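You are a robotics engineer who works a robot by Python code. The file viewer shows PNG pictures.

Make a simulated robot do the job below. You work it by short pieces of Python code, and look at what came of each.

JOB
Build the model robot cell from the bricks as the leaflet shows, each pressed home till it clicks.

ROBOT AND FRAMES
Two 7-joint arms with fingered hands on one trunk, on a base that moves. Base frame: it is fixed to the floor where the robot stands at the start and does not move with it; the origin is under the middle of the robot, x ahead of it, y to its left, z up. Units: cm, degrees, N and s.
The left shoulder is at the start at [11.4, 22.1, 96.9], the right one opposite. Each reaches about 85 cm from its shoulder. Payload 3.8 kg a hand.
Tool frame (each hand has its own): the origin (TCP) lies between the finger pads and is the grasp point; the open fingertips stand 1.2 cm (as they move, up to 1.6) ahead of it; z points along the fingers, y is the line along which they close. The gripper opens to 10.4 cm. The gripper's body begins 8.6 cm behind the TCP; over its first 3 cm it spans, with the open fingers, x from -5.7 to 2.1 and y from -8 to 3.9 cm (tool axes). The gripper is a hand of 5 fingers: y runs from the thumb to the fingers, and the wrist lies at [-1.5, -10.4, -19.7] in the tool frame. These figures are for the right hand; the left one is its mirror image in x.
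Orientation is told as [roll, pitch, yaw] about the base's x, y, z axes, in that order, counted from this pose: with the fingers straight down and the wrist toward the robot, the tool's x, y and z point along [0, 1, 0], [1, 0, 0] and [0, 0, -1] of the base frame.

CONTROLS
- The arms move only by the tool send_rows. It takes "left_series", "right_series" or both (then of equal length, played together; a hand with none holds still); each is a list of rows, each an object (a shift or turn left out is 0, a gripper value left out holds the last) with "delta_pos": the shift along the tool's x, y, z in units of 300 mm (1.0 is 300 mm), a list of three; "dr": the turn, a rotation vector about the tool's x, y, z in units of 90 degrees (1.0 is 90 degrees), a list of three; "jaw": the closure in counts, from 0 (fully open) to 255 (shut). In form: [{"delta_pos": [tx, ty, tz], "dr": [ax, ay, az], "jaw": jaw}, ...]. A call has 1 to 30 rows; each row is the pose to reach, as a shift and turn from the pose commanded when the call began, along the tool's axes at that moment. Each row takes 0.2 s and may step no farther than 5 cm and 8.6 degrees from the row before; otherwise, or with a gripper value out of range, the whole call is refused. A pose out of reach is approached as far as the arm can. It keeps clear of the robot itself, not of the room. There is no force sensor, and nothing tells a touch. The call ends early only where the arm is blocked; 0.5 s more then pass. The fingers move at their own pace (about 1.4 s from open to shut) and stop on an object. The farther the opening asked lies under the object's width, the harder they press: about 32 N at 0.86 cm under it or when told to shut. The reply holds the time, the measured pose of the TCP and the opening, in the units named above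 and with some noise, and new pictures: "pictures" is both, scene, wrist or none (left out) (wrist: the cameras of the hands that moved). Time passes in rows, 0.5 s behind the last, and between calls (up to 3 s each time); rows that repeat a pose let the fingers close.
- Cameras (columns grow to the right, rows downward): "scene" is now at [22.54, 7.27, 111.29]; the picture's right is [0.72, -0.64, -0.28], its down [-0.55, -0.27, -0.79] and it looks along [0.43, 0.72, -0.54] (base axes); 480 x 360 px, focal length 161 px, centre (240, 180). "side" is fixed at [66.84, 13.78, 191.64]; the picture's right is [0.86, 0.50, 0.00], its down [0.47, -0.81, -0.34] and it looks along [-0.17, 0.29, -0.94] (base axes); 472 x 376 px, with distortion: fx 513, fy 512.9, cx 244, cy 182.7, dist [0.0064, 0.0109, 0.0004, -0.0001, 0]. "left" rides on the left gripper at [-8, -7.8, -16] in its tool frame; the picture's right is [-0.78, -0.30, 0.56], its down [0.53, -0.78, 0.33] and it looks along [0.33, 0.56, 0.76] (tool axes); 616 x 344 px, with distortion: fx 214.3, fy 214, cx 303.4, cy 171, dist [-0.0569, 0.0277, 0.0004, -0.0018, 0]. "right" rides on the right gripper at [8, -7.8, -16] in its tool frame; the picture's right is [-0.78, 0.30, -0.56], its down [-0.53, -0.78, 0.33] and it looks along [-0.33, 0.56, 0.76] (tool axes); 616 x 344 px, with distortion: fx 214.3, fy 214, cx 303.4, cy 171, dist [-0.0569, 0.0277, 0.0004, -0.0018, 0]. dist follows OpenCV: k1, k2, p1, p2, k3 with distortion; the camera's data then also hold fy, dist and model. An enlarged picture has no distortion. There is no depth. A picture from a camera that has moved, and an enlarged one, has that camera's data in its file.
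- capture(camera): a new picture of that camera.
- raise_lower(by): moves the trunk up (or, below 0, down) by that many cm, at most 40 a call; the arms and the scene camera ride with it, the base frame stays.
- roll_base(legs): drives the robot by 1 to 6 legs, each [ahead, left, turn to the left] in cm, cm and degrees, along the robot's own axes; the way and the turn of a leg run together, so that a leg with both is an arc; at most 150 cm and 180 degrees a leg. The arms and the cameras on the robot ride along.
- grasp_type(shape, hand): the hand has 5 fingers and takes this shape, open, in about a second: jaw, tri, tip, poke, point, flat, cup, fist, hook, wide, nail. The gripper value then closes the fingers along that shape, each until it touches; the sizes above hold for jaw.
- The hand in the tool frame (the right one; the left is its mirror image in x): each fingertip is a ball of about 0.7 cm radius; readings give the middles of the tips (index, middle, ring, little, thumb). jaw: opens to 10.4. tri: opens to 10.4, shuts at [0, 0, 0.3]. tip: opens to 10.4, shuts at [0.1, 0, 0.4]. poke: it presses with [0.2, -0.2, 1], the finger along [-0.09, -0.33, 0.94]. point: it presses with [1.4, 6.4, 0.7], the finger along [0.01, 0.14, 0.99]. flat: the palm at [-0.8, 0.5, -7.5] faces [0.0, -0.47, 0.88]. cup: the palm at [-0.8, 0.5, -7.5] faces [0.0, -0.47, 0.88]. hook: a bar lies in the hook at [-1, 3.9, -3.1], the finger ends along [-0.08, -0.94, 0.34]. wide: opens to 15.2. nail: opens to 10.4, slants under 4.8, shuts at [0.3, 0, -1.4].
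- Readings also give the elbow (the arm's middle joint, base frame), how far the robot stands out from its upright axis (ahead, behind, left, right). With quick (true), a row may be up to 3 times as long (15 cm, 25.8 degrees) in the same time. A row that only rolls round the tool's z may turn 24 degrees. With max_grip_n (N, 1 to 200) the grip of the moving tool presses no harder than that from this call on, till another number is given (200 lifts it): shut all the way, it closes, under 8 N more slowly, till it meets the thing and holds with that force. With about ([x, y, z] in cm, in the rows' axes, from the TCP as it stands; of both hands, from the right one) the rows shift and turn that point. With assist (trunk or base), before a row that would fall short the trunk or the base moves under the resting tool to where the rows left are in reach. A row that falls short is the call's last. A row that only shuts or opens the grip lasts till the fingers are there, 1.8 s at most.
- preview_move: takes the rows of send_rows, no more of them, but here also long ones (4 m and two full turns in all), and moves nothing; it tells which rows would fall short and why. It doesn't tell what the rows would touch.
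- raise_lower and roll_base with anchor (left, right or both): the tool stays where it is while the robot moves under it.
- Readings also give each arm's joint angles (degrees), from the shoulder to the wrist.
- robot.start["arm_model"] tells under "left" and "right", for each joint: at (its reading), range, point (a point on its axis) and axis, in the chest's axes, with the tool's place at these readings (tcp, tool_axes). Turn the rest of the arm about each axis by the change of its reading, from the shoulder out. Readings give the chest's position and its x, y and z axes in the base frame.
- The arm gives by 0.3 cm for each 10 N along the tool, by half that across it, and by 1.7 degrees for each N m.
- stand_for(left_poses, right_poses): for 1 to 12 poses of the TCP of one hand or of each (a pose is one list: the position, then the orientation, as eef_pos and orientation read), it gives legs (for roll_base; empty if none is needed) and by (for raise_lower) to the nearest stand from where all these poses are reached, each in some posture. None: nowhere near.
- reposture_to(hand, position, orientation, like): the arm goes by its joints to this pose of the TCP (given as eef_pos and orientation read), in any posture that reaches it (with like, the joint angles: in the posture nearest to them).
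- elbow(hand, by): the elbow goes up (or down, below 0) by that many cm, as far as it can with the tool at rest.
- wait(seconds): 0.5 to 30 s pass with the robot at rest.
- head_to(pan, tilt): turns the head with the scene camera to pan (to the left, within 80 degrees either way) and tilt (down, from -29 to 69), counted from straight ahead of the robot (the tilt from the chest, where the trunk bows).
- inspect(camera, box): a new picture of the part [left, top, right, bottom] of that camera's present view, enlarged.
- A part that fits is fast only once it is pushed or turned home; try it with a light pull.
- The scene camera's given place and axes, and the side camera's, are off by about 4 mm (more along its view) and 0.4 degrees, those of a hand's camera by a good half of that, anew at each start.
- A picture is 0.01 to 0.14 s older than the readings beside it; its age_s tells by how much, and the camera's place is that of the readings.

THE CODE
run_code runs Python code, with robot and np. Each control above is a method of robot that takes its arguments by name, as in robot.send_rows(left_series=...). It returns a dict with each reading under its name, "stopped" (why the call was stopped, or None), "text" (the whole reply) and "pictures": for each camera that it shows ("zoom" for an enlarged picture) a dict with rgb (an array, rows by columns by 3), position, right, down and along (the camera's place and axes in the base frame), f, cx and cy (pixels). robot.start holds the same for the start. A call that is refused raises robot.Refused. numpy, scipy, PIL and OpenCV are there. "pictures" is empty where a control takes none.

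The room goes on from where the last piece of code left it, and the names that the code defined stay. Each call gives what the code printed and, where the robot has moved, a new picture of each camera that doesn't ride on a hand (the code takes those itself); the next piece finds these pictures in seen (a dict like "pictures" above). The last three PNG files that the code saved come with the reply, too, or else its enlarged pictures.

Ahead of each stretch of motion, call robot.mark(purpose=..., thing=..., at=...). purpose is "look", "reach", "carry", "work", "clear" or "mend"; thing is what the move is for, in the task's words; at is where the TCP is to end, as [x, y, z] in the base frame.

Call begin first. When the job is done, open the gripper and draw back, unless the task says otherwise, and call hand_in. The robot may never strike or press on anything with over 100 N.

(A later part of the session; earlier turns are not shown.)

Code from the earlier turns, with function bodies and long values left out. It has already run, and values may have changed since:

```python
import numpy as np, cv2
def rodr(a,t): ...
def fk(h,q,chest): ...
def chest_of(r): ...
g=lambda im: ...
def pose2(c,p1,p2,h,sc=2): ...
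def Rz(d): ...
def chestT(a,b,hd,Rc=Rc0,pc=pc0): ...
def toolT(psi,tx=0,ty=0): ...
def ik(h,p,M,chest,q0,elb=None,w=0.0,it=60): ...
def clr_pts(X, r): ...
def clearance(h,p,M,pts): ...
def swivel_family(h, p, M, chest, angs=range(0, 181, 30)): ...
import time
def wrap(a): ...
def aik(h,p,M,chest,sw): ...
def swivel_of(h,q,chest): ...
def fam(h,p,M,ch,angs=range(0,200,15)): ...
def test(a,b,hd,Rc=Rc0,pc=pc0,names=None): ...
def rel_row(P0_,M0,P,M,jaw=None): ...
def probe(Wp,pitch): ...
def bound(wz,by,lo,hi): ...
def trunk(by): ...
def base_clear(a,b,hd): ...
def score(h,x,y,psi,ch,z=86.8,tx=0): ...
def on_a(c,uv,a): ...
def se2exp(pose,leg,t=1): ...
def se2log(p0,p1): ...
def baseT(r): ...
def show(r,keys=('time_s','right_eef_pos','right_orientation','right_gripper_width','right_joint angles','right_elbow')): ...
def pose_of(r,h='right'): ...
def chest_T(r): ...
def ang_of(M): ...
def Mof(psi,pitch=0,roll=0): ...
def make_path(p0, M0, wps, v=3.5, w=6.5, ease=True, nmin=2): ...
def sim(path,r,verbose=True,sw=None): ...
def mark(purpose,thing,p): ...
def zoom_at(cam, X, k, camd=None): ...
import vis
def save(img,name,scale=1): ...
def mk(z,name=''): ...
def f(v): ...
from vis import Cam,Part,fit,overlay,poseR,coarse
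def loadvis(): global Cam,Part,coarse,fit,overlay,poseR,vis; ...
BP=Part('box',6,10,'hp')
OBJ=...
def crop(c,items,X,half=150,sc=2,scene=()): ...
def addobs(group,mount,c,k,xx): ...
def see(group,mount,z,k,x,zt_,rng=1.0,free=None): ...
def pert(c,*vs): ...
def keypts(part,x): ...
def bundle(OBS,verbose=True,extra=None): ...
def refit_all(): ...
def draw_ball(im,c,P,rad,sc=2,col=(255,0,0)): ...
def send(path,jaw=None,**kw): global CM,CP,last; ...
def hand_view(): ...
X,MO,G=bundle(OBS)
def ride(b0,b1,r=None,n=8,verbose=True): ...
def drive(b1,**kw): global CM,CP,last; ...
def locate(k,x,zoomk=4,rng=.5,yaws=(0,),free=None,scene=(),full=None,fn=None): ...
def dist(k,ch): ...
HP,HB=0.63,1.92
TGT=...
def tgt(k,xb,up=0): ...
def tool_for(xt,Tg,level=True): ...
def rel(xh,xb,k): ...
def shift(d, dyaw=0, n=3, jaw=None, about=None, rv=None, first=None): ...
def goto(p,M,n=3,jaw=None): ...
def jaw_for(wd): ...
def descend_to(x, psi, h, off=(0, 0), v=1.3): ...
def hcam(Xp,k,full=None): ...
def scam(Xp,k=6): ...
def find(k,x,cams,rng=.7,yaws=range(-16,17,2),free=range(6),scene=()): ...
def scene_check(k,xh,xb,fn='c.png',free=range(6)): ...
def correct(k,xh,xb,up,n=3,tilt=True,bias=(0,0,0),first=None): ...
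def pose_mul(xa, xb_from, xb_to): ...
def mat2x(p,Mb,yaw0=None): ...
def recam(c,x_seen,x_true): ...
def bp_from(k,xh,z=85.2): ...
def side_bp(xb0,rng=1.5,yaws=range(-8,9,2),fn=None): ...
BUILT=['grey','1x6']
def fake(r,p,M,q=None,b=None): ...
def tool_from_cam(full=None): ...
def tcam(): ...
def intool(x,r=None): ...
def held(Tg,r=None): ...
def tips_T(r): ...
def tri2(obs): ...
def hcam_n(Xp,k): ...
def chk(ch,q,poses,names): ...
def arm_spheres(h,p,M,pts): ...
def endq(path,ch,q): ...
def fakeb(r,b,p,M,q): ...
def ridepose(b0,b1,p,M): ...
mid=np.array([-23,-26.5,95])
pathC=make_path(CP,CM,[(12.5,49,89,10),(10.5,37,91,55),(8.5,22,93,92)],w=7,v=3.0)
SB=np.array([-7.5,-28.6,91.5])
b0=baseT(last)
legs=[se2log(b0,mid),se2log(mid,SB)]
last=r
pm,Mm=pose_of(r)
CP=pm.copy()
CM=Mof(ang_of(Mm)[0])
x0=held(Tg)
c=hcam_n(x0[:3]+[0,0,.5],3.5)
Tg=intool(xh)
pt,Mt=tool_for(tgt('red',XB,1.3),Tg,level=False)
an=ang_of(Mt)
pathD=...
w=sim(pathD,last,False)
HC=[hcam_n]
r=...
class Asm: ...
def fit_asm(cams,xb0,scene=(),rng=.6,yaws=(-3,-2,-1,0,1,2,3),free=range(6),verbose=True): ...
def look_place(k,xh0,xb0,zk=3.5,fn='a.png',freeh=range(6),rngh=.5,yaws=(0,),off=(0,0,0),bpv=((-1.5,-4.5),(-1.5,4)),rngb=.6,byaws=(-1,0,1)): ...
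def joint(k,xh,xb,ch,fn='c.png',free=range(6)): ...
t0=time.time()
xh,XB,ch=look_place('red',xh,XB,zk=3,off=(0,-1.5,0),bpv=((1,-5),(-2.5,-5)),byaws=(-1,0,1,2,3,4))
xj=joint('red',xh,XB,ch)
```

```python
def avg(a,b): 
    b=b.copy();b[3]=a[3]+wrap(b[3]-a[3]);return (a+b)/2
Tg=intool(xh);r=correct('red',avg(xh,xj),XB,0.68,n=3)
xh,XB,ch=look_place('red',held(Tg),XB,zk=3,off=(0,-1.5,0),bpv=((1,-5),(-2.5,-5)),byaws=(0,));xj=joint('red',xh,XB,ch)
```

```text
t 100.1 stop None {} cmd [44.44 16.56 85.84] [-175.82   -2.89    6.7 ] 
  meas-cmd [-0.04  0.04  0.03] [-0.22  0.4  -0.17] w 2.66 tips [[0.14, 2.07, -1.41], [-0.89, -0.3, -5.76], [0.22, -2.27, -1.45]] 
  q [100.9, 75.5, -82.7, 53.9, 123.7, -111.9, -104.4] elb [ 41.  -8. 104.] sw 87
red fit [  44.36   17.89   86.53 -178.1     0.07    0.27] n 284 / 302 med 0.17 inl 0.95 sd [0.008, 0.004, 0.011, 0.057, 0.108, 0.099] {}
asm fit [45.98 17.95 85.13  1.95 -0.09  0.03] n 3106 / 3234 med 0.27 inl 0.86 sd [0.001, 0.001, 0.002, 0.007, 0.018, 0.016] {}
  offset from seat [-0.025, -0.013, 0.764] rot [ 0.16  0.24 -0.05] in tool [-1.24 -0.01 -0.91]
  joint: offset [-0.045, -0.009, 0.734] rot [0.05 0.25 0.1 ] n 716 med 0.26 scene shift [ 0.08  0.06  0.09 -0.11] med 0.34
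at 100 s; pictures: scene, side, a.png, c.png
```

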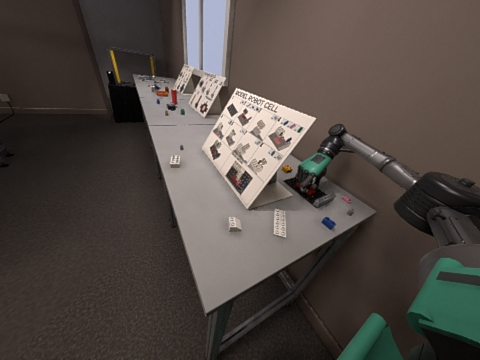

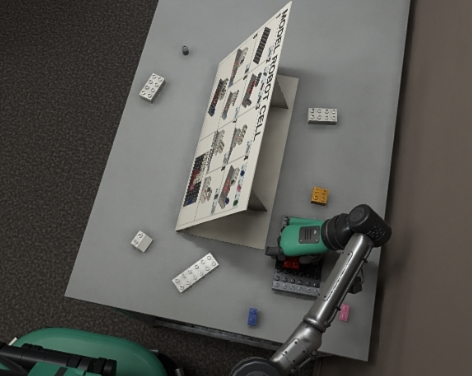

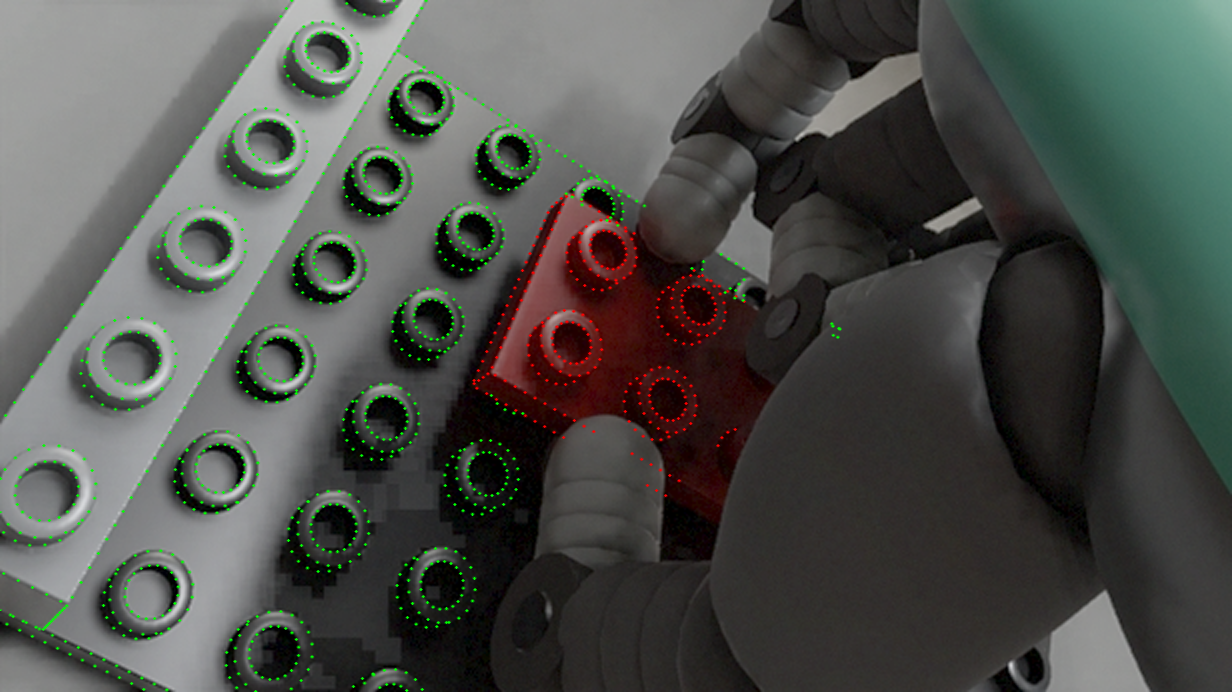

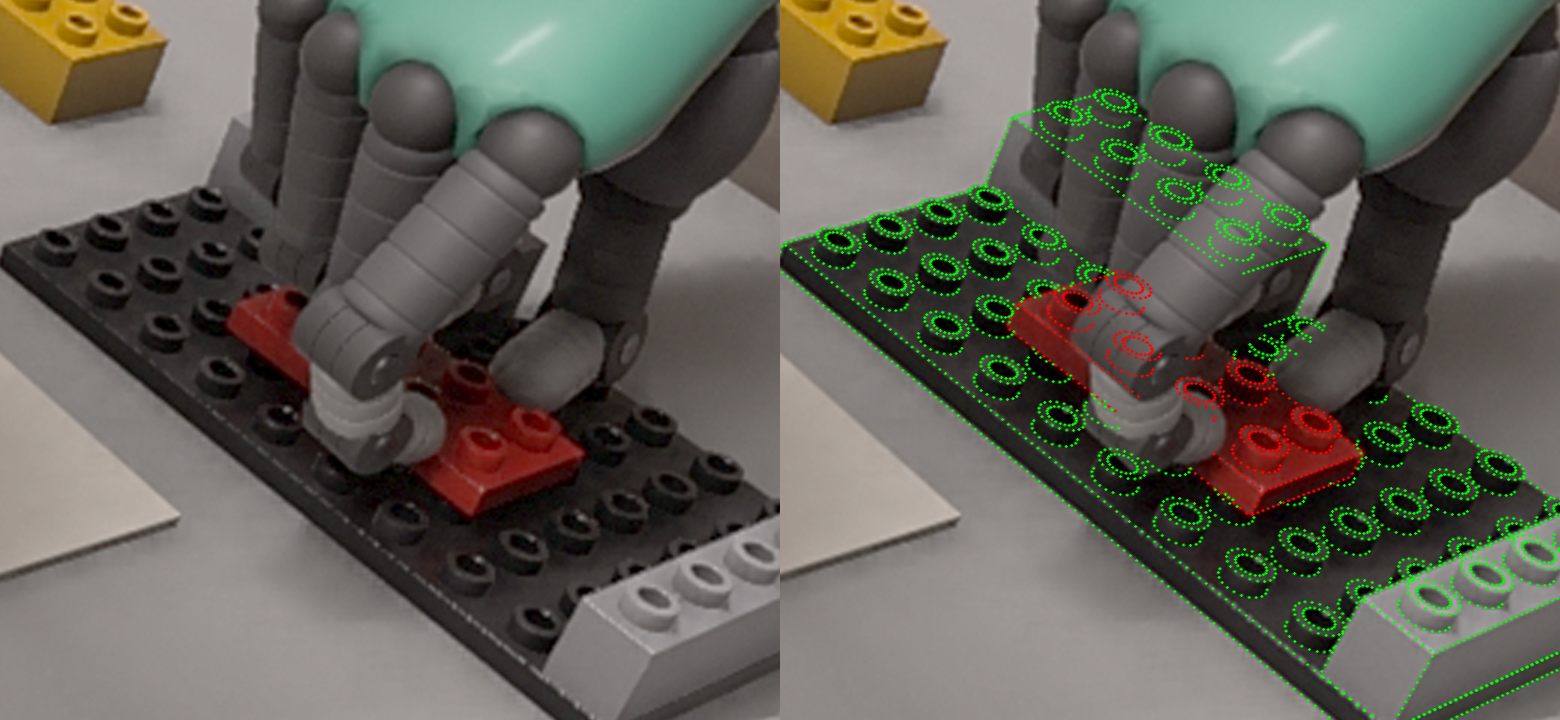

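```python
Tg=intool(xh);r=correct('red',avg(xh,xj),XB,0.22,n=3,first=1,tilt=False)
xh,XB,ch=look_place('red',held(Tg),XB,zk=3,off=(0,-1.5,0),bpv=((1,-5),(-2.5,-5)),byaws=(0,));xj=joint('red',xh,XB,ch)
```

```text
t 101.0 stop None {} cmd [44.47 16.57 85.31] [-175.84   -2.89    6.7 ] 
  meas-cmd [-0.07 -0.04  0.09] [-0.02  0.31 -0.06] w 2.73 tips [[0.14, 2.07, -1.41], [-0.89, -0.3, -5.76], [0.22, -2.27, -1.45]] 
  q [102.5, 75.6, -86.4, 53.8, 124.9, -110.7, -105.4] elb [ 41.  -9. 104.] sw 89
red fit [  44.38   17.89   86.13 -178.12    0.28   -0.1 ] n 281 / 304 med 0.18 inl 0.95 sd [0.01, 0.005, 0.012, 0.065, 0.123, 0.122] {}
asm fit [45.98 17.94 85.13  1.91 -0.15  0.04] n 3126 / 3267 med 0.27 inl 0.86 sd [0.001, 0.001, 0.002, 0.007, 0.018, 0.016] {}
  offset from seat [-0.002, 0.004, 0.375] rot [ 0.43 -0.14 -0.03] in tool [-1.26  0.04 -0.91]
  joint: offset [-0.012, 0.005, 0.368] rot [ 0.44 -0.09  0.11] n 692 med 0.26 scene shift [ 0.02  0.04  0.11 -0.03] med 0.34
at 101 s; pictures: scene, side, a.png, c.png
```

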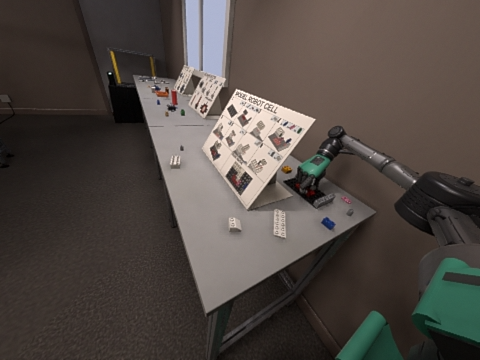

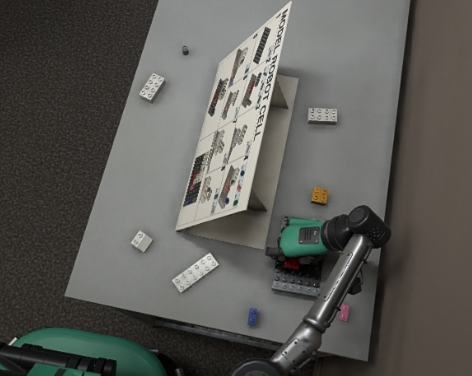

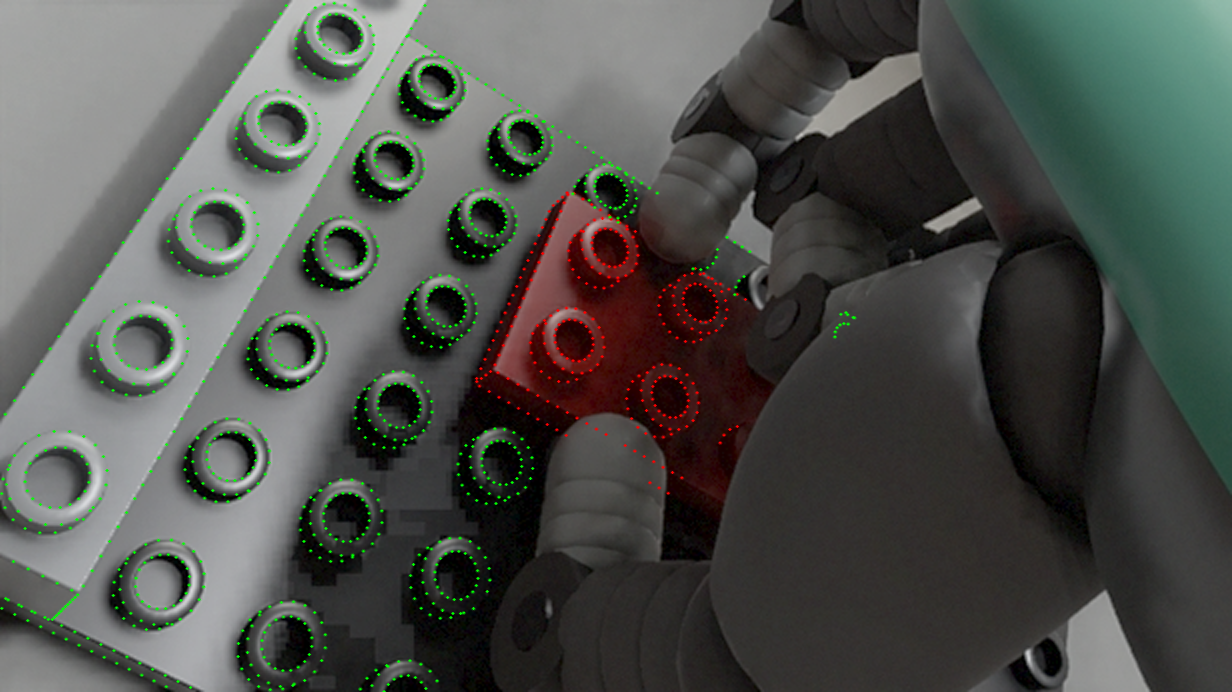

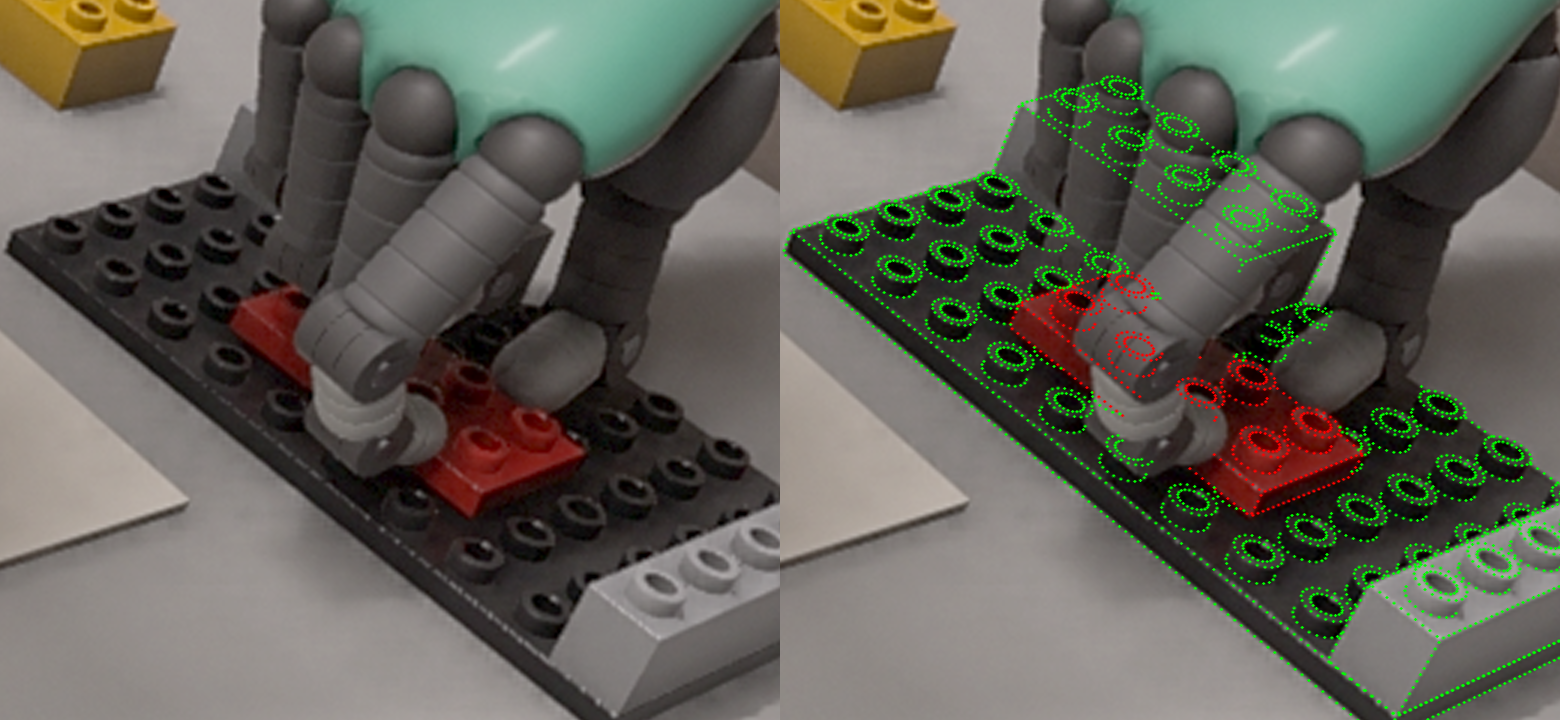

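```python
mark('clear','red 2x4 plate',[CP[0],CP[1],92])
robot.send_rows(right_series=[{'jaw':157}],max_grip_n=200)
pr=tgt('red',XB);psi=90+XB[3]
a0=ang_of(CM);a0[0]%=360
path=make_path(CP,CM,[(CP[0],CP[1],CP[2]+2.2,*a0),(pr[0]+.3,pr[1]-.6,90.5,150,-1,3),(pr[0],pr[1],91,psi,0,0)],v=2.2,w=7.5)
print(sim(path,last,False));r=send(path)
r=robot.grasp_type(shape='tri',hand='right');last=r
HC[0]=hcam
xh,XB,ch=look_place('red',tgt('red',XB,.37),XB,zk=3.5,byaws=(-1,0,1))
```

```text
[ 3.97 14.28  6.21]
t 106.2 stop None {} cmd [44.38 17.89 91.  ] [91.9  0.   0. ] 
  meas-cmd [-0.13  0.17  0.03] [0.19 0.41 0.1 ] w 4.1 tips [[0.08, 2.79, -1.39], [-0.99, -0.46, -4.74], [0.17, -2.79, -1.44]] 
  q [106.1, 107.6, -80.6, 105.4, 94.4, -62.8, -2.6] elb [ 43. -25. 105.] sw 84
red fit [ 44.28  18.04  86.19 181.97   0.53  -0.94] n 579 / 602 med 0.14 inl 0.98 sd [0.002, 0.003, 0.005, 0.019, 0.046, 0.052] {}
asm fit [45.87 18.08 85.19  1.97 -0.05 -0.  ] n 4407 / 5151 med 0.19 inl 0.94 sd [0.001, 0.001, 0.001, 0.004, 0.009, 0.012] {}
  offset from seat [0.009, 0.006, 0.366] rot [ 0.58 -0.94  0.  ] in tool [0.01 0.05 4.75]
at 107 s; pictures: scene, side, a.png
```

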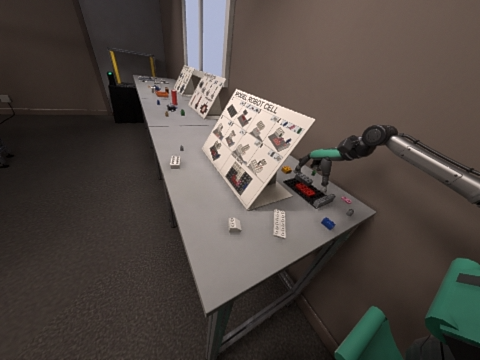

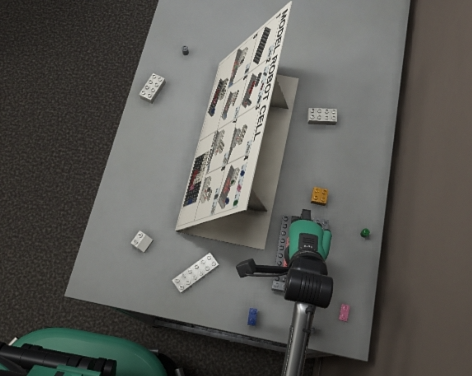

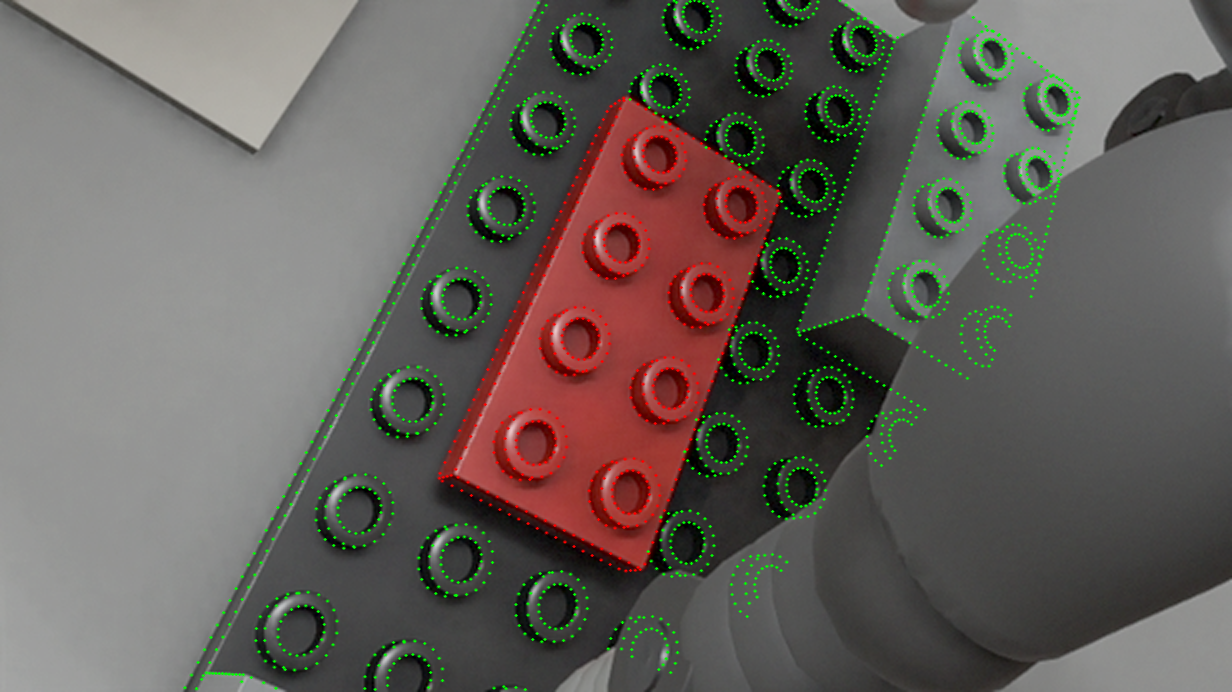

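```python
mark('work','red 2x4 plate',[xh[0],xh[1],87.8])
e=tcam()[0]-CP;M=Mof(90+XB[3]);p=np.r_[xh[:2],0]-M@np.array([-.08,.03,0])*[1,1,0]-e*[1,1,0]
zs_=[90.6,90.2,89.8,89.3,88.9,88.5,88.2,87.9,87.5,87.1,86.8,86.6]
r=send([(np.r_[p[:2],z],M) for z in zs_],jaw=177)
xh,XB,ch=look_place('red',tgt('red',XB,.2),XB,zk=3.5,byaws=(0,),rngh=.3);xj=joint('red',xh,XB,ch)
```

```text
t 110.1 stop None {} cmd [44.26 17.92 86.6 ] [91.97  0.    0.  ] 
  meas-cmd [-0.17  0.08  1.32] [ 0.7   0.12 -0.27] w 3.19 tips [[0.93, 2.38, 0.37], [-0.91, 2.07, 0.41], [0.01, -2.12, 0.18]] 
  q [103.4, 108.4, -84.0, 106.4, 93.6, -56.3, -2.5] elb [ 43. -25. 106.] sw 88
red fit [ 44.34  18.26  85.87 182.06   0.41  -1.12] n 361 / 381 med 0.15 inl 0.98 sd [0.003, 0.004, 0.007, 0.029, 0.071, 0.064] {}
asm fit [45.92 18.31 85.2   1.99  0.01  0.04] n 2920 / 3467 med 0.23 inl 0.94 sd [0.001, 0.001, 0.001, 0.005, 0.01, 0.012] {}
  offset from seat [0.014, 0.003, 0.044] rot [ 0.4  -1.16  0.07] in tool [-0.26 -0.07  2.02]
  joint: offset [0.02, 0.011, 0.035] rot [ 0.56 -1.3   0.11] n 748 med 0.22 scene shift [ 0.13 -0.29  0.01 -0.03] med 0.34
at 110 s; pictures: scene, side, a.png, c.png
```

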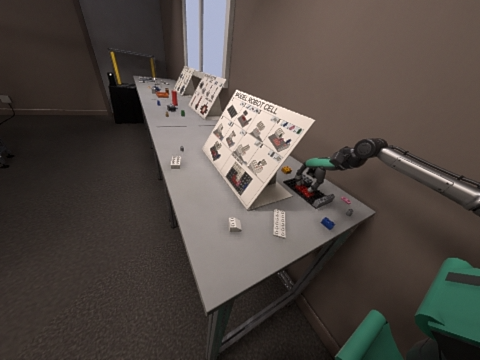

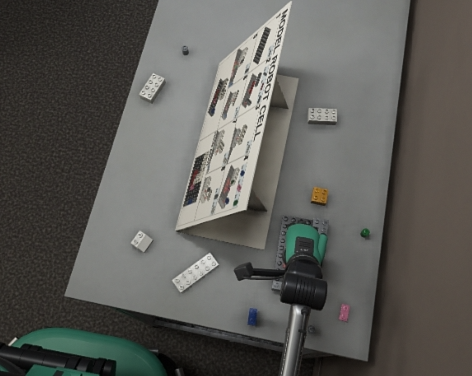

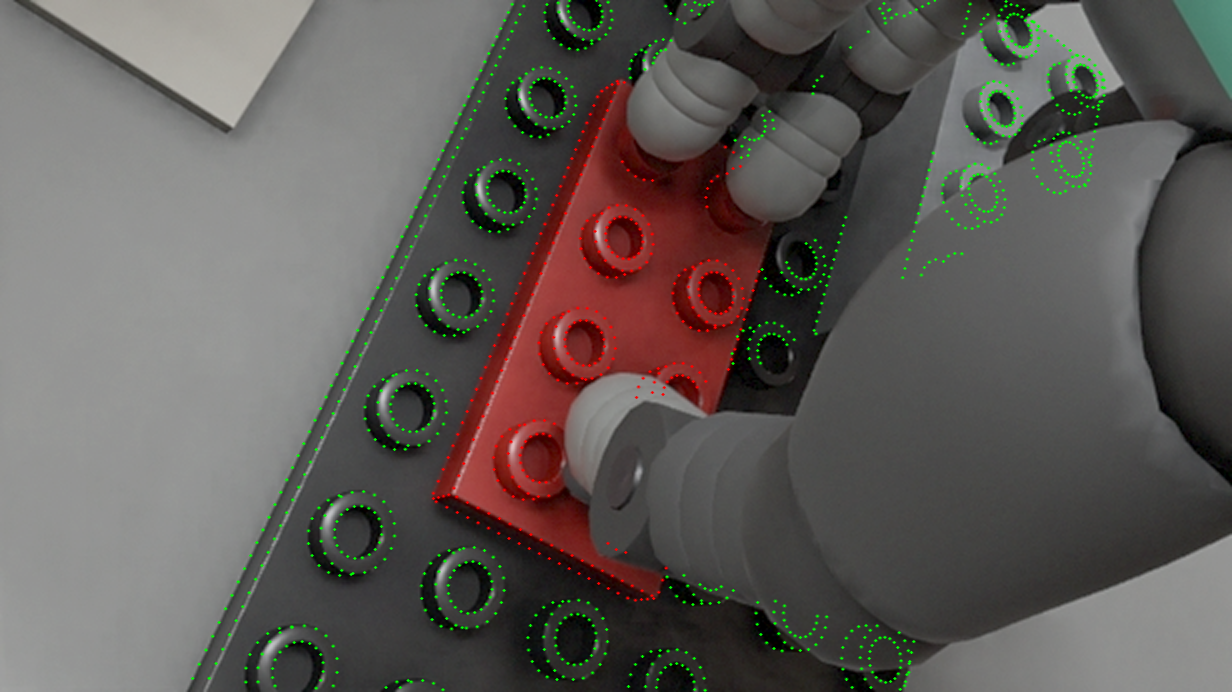

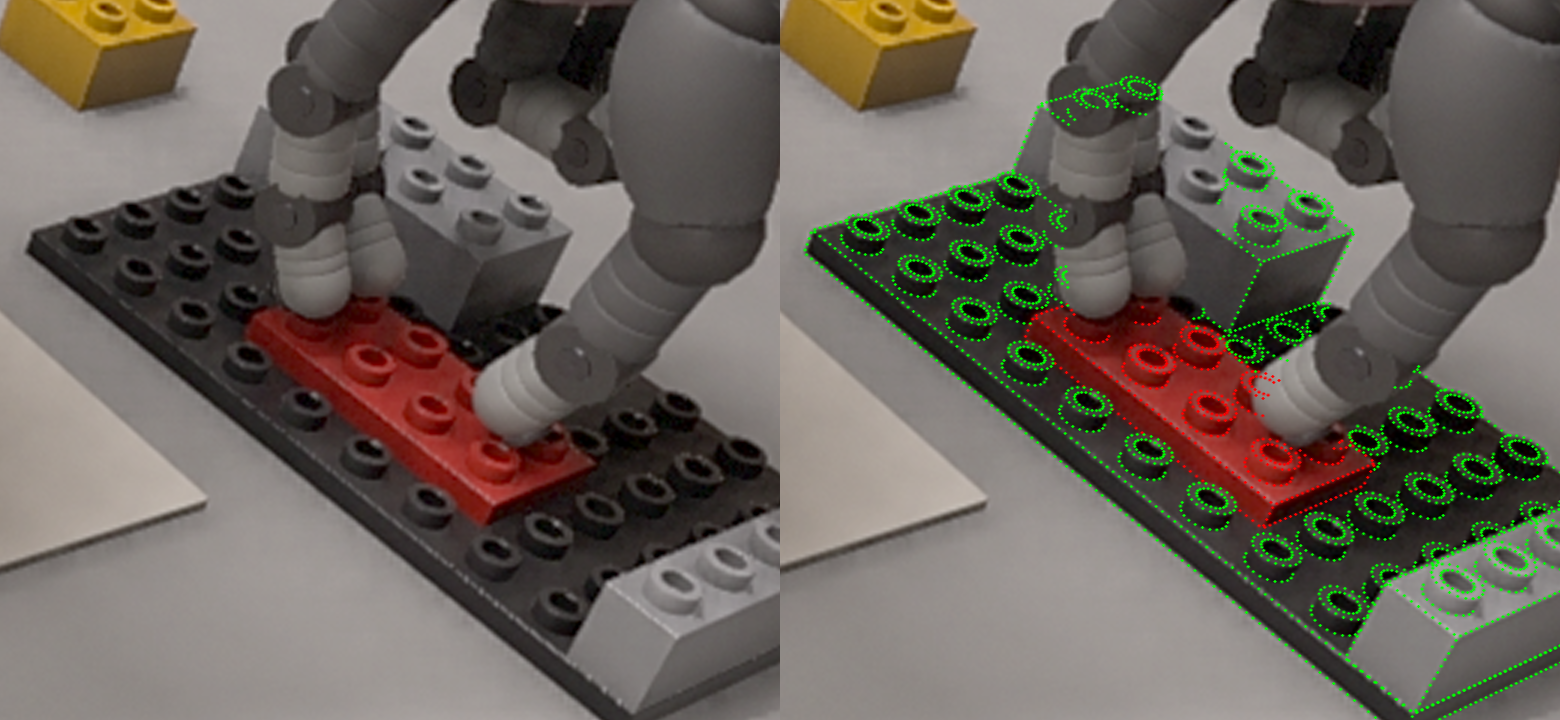

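```python
import inspect
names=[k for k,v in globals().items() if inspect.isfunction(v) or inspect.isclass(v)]
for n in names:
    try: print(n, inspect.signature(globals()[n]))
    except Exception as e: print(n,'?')
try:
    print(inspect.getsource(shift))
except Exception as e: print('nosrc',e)
print(CP, ang_of(CM))
print(TGT)
print(X)
print(XB)
print({k:v for k,v in last.items() if k not in('pictures',)})
```

```text
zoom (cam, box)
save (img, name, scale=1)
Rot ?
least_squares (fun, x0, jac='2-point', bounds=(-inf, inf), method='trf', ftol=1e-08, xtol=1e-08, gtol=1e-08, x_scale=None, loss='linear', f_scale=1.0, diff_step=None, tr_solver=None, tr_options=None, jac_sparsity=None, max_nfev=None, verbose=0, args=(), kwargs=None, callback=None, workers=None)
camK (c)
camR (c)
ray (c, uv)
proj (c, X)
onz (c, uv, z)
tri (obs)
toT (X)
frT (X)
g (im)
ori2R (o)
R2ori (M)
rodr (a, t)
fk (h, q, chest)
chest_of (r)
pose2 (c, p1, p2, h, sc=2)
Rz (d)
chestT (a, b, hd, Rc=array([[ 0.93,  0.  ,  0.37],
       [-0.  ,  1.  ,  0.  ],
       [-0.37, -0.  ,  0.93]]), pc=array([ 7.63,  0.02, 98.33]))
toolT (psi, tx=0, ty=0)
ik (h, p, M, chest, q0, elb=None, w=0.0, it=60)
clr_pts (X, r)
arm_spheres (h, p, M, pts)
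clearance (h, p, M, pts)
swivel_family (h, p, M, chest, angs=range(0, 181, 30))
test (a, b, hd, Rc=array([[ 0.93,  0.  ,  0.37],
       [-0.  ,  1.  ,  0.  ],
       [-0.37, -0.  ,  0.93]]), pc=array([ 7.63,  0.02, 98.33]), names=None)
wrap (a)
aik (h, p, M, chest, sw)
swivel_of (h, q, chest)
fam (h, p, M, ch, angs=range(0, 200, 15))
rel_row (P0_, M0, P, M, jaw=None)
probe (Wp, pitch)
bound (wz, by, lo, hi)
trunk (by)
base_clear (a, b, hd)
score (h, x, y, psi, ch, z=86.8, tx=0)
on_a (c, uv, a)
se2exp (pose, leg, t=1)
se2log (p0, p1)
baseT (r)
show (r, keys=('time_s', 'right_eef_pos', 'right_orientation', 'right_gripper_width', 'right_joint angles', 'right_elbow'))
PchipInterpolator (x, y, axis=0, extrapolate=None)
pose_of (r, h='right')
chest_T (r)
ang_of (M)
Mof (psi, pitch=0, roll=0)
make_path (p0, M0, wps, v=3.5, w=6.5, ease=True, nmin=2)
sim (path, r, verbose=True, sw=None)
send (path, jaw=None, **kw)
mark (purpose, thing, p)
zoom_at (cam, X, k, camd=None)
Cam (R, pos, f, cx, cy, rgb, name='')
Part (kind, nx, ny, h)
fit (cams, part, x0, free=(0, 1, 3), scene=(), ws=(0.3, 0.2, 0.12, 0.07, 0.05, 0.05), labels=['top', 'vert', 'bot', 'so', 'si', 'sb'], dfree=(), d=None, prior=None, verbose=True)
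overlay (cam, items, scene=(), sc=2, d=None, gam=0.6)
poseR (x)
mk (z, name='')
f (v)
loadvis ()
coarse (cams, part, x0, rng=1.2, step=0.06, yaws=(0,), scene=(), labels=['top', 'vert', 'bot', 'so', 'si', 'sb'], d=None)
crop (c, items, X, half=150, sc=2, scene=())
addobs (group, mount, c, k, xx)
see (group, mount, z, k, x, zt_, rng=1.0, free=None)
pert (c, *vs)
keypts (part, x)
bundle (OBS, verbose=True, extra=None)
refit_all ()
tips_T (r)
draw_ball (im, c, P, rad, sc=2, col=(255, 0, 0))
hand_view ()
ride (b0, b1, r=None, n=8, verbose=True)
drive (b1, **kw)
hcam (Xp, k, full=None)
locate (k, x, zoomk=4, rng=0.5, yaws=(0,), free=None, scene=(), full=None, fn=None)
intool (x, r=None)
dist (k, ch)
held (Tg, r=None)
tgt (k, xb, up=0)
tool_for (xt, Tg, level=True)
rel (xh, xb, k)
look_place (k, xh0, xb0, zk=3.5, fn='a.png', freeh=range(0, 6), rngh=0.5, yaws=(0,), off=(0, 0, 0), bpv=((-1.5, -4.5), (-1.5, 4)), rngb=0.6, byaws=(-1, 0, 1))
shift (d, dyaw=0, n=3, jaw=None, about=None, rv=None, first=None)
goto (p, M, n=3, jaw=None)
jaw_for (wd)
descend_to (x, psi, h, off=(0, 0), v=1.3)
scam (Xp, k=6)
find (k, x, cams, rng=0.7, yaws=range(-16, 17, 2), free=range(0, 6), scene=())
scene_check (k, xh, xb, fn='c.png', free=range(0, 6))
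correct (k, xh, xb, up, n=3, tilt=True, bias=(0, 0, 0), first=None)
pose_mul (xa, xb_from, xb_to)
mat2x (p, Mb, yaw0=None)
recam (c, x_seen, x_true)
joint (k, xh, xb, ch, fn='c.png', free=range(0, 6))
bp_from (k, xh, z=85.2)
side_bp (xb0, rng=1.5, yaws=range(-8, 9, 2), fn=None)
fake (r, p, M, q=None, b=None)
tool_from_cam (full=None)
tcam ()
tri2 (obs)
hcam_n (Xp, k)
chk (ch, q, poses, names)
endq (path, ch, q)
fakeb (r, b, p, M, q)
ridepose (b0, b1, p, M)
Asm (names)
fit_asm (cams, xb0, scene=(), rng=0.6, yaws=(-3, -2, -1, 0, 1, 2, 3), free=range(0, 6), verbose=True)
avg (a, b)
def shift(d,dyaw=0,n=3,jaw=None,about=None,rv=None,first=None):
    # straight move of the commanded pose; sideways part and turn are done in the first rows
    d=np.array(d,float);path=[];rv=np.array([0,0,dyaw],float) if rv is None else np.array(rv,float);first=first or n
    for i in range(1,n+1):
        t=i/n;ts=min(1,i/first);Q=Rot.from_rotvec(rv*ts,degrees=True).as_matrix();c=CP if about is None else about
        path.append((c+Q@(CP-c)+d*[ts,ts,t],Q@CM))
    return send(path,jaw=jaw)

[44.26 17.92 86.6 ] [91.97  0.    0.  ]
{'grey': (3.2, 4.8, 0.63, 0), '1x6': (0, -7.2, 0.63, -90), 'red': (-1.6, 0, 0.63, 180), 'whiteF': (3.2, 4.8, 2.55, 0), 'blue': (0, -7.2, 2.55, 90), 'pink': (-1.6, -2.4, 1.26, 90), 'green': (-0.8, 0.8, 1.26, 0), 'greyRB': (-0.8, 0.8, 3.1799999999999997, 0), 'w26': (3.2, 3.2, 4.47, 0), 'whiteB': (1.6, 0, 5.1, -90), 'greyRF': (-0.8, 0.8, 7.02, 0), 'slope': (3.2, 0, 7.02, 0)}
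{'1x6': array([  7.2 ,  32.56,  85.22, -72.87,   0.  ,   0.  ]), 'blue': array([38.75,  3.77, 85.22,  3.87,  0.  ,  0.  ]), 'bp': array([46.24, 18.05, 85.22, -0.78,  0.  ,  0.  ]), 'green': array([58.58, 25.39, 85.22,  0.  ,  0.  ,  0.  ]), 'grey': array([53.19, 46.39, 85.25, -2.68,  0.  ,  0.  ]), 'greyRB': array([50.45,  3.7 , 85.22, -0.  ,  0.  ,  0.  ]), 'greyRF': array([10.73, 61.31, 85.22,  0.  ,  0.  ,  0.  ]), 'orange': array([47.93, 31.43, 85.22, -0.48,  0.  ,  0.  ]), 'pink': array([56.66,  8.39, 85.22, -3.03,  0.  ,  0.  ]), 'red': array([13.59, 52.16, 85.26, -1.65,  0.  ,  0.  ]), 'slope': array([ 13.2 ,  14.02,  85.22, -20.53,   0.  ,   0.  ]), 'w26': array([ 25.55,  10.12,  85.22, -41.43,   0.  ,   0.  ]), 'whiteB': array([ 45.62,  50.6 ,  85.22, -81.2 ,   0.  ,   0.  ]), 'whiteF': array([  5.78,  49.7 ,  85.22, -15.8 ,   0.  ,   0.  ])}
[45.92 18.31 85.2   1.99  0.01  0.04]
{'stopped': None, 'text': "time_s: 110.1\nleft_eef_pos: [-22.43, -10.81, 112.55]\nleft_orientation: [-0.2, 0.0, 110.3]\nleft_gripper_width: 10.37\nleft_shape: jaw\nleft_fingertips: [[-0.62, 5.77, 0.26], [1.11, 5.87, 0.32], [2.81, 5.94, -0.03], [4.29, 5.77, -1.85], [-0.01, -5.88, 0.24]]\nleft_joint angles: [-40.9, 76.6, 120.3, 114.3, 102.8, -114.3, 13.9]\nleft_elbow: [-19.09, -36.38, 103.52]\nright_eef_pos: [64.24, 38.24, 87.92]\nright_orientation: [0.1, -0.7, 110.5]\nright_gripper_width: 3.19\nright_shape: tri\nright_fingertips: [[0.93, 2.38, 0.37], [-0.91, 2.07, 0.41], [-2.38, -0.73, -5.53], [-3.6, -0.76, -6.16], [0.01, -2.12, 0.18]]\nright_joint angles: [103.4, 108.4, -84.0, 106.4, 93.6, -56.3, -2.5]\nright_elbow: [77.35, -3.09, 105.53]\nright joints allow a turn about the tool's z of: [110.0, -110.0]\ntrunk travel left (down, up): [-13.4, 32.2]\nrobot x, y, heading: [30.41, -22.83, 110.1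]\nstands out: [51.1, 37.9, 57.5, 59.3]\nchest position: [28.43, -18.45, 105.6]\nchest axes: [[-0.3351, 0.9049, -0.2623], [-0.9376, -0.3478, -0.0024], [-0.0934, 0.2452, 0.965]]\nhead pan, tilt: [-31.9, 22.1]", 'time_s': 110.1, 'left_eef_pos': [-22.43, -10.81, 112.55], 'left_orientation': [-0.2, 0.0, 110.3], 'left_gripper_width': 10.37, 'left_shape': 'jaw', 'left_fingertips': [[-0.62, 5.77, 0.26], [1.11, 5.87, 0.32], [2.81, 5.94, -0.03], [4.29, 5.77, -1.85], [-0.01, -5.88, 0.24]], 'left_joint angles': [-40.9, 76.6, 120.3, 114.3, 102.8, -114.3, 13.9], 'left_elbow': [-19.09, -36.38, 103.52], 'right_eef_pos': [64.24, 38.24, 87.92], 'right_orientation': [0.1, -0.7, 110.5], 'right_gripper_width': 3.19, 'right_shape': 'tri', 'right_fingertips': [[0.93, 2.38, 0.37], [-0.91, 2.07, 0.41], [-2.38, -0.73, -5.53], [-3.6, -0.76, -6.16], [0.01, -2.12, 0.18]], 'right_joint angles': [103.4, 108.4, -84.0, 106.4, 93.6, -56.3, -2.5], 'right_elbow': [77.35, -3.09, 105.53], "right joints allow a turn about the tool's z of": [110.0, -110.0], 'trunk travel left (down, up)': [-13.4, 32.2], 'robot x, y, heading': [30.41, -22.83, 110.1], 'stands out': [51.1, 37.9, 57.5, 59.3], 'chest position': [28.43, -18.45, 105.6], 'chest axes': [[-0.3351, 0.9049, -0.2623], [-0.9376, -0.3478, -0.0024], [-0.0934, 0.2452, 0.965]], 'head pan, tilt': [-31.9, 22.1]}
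at 110 s; pictures: none, as the robot has not moved
```

```python
print({k:(v[0].kind,v[0].nx,v[0].ny,v[0].H(vis.D)) for k,v in OBJ.items()})
print(HC, 'xh',xh)
xh,XB,ch=look_place('red',tgt('red',XB,0.04),XB,zk=4)
xs=joint('red',xh,XB,ch)
print(tips_T(last)[[0,1,4]])
```

```text
{'bp': ('box', 6, 10, 0.62), 'grey': ('box', 2, 4, 1.91), 'orange': ('box', 2, 2, 1.91), 'whiteB': ('box', 2, 4, 1.91), 'green': ('round', 1, 1, 1.91), 'greyRB': ('round', 1, 1, 1.91), 'greyRF': ('round', 1, 1, 1.91), 'pink': ('box', 1, 2, 0.62), 'blue': ('box', 1, 2, 1.91), 'w26': ('box', 2, 6, 0.62), 'slope': ('slope', 2, 2, 1.91), '1x6': ('box', 1, 6, 1.91), 'red': ('box', 2, 4, 0.62), 'whiteF': ('box', 2, 4, 1.91)}
[<function hcam at 0x7fd86fe75080>] xh [ 44.34  18.26  85.87 182.06   0.41  -1.12]
red fit [ 44.34  18.25  85.88 182.04   0.34  -1.09] n 364 / 380 med 0.15 inl 0.97 sd [0.003, 0.003, 0.006, 0.026, 0.065, 0.057] {}
asm fit [45.92 18.31 85.2   2.    0.    0.03] n 2704 / 3207 med 0.22 inl 0.94 sd [0.001, 0.001, 0.001, 0.005, 0.01, 0.012] {}
  offset from seat [0.012, -0.0, 0.048] rot [ 0.33 -1.12  0.05] in tool [-0.26 -0.07  2.02]
  joint: offset [0.02, 0.01, 0.035] rot [ 0.55 -1.24  0.11] n 746 med 0.23 scene shift [ 0.12 -0.29  0.01 -0.04] med 0.34
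[[43.08 20.65 87.56]
 [44.93 20.39 87.51]
 [44.14 16.18 87.69]]
at 110 s; pictures: a.png, c.png
```

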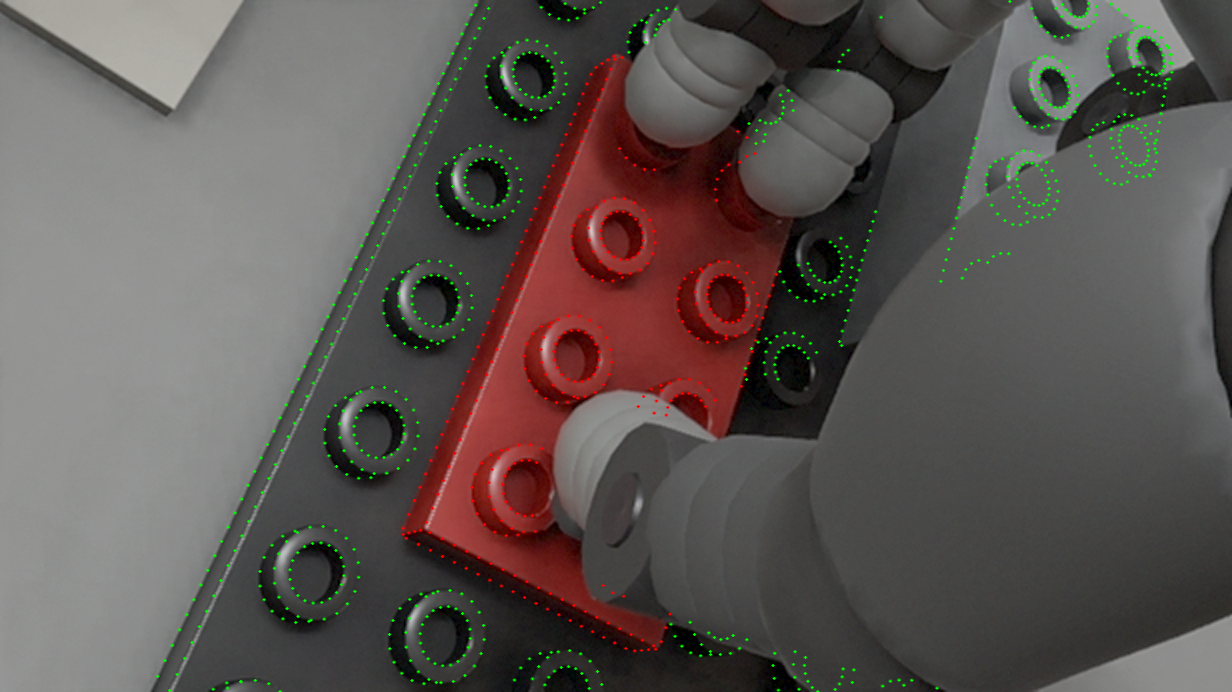

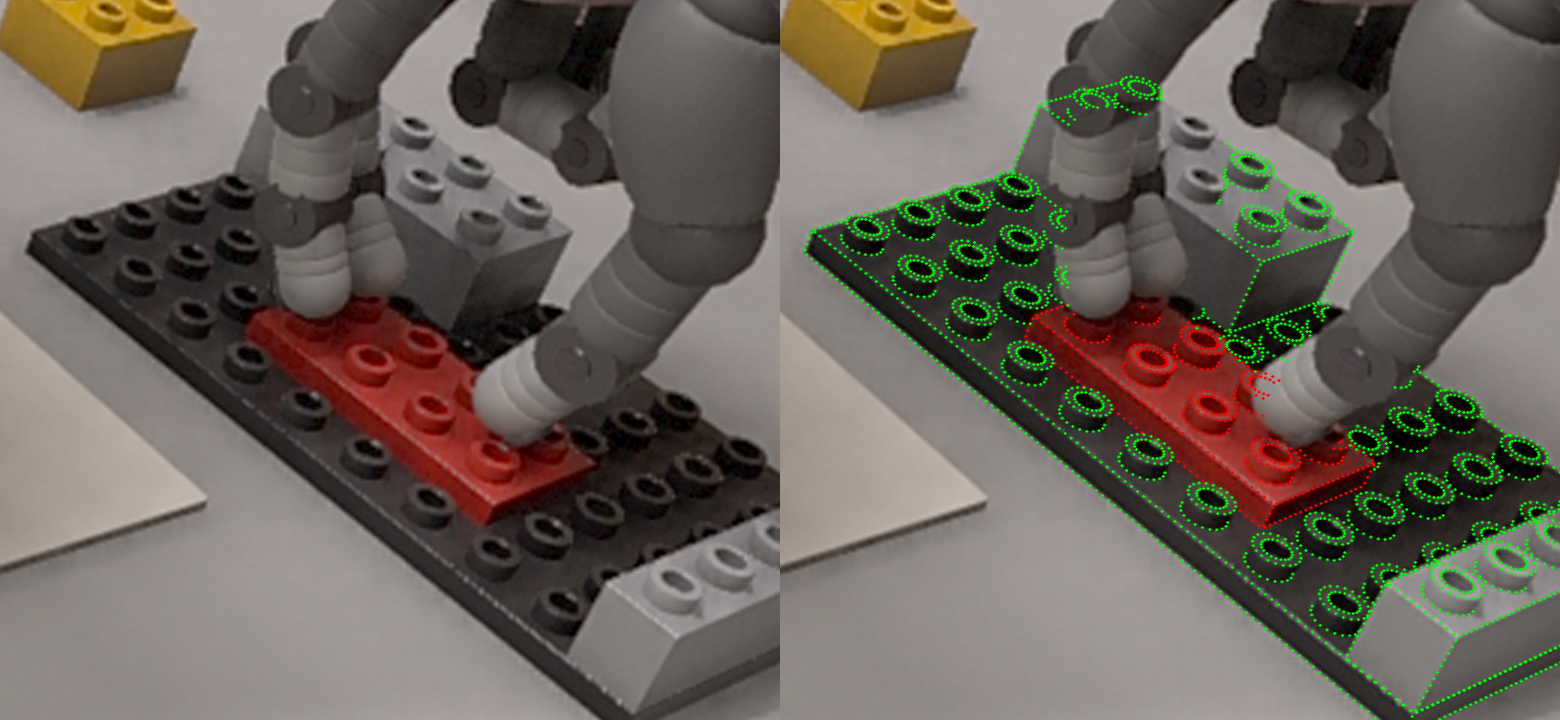

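```python
mark('work','red 2x4 plate',CP+[0,0,-.6])
about=np.array([44.2,18.4,CP[2]-.4])
shift([0,0,-.6],n=3,rv=[-.8,1.5,0],about=about)
xh,XB,ch=look_place('red',tgt('red',XB,0.02),XB,zk=4)
xs=joint('red',xh,XB,ch)
print(tips_T(last)[[0,1,4]])
```

```text
t 111.5 stop None {} cmd [44.27 17.92 86.01] [91.98  0.75  1.53] 
  meas-cmd [-0.15  0.33  1.84] [ 1.05 -0.09 -0.08] w 3.19 tips [[0.93, 2.38, 0.37], [-0.92, 2.29, 0.39], [0.0, -2.36, 0.3]] 
  q [103.3, 107.7, -84.1, 104.8, 95.4, -56.7, -3.6] elb [ 43. -25. 105.] sw 88
red fit [ 44.29  18.06  85.81 181.95   0.04  -0.48] n 398 / 421 med 0.17 inl 0.95 sd [0.003, 0.004, 0.007, 0.027, 0.07, 0.062] {}
asm fit [45.88 18.11 85.17  1.91  0.08  0.04] n 2644 / 3050 med 0.22 inl 0.92 sd [0.001, 0.001, 0.001, 0.005, 0.011, 0.012] {}
  offset from seat [0.011, -0.002, 0.011] rot [-0.04 -0.52  0.04] in tool [-0.26 -0.17  2.04]
  joint: offset [0.018, 0.007, -0.0] rot [ 0.14 -0.66  0.1 ] n 834 med 0.24 scene shift [ 0.18 -0.1   0.03  0.07] med 0.33
[[43.07 20.56 87.53]
 [44.92 20.52 87.46]
 [44.15 15.85 87.54]]
at 111 s; pictures: scene, side, a.png, c.png
```

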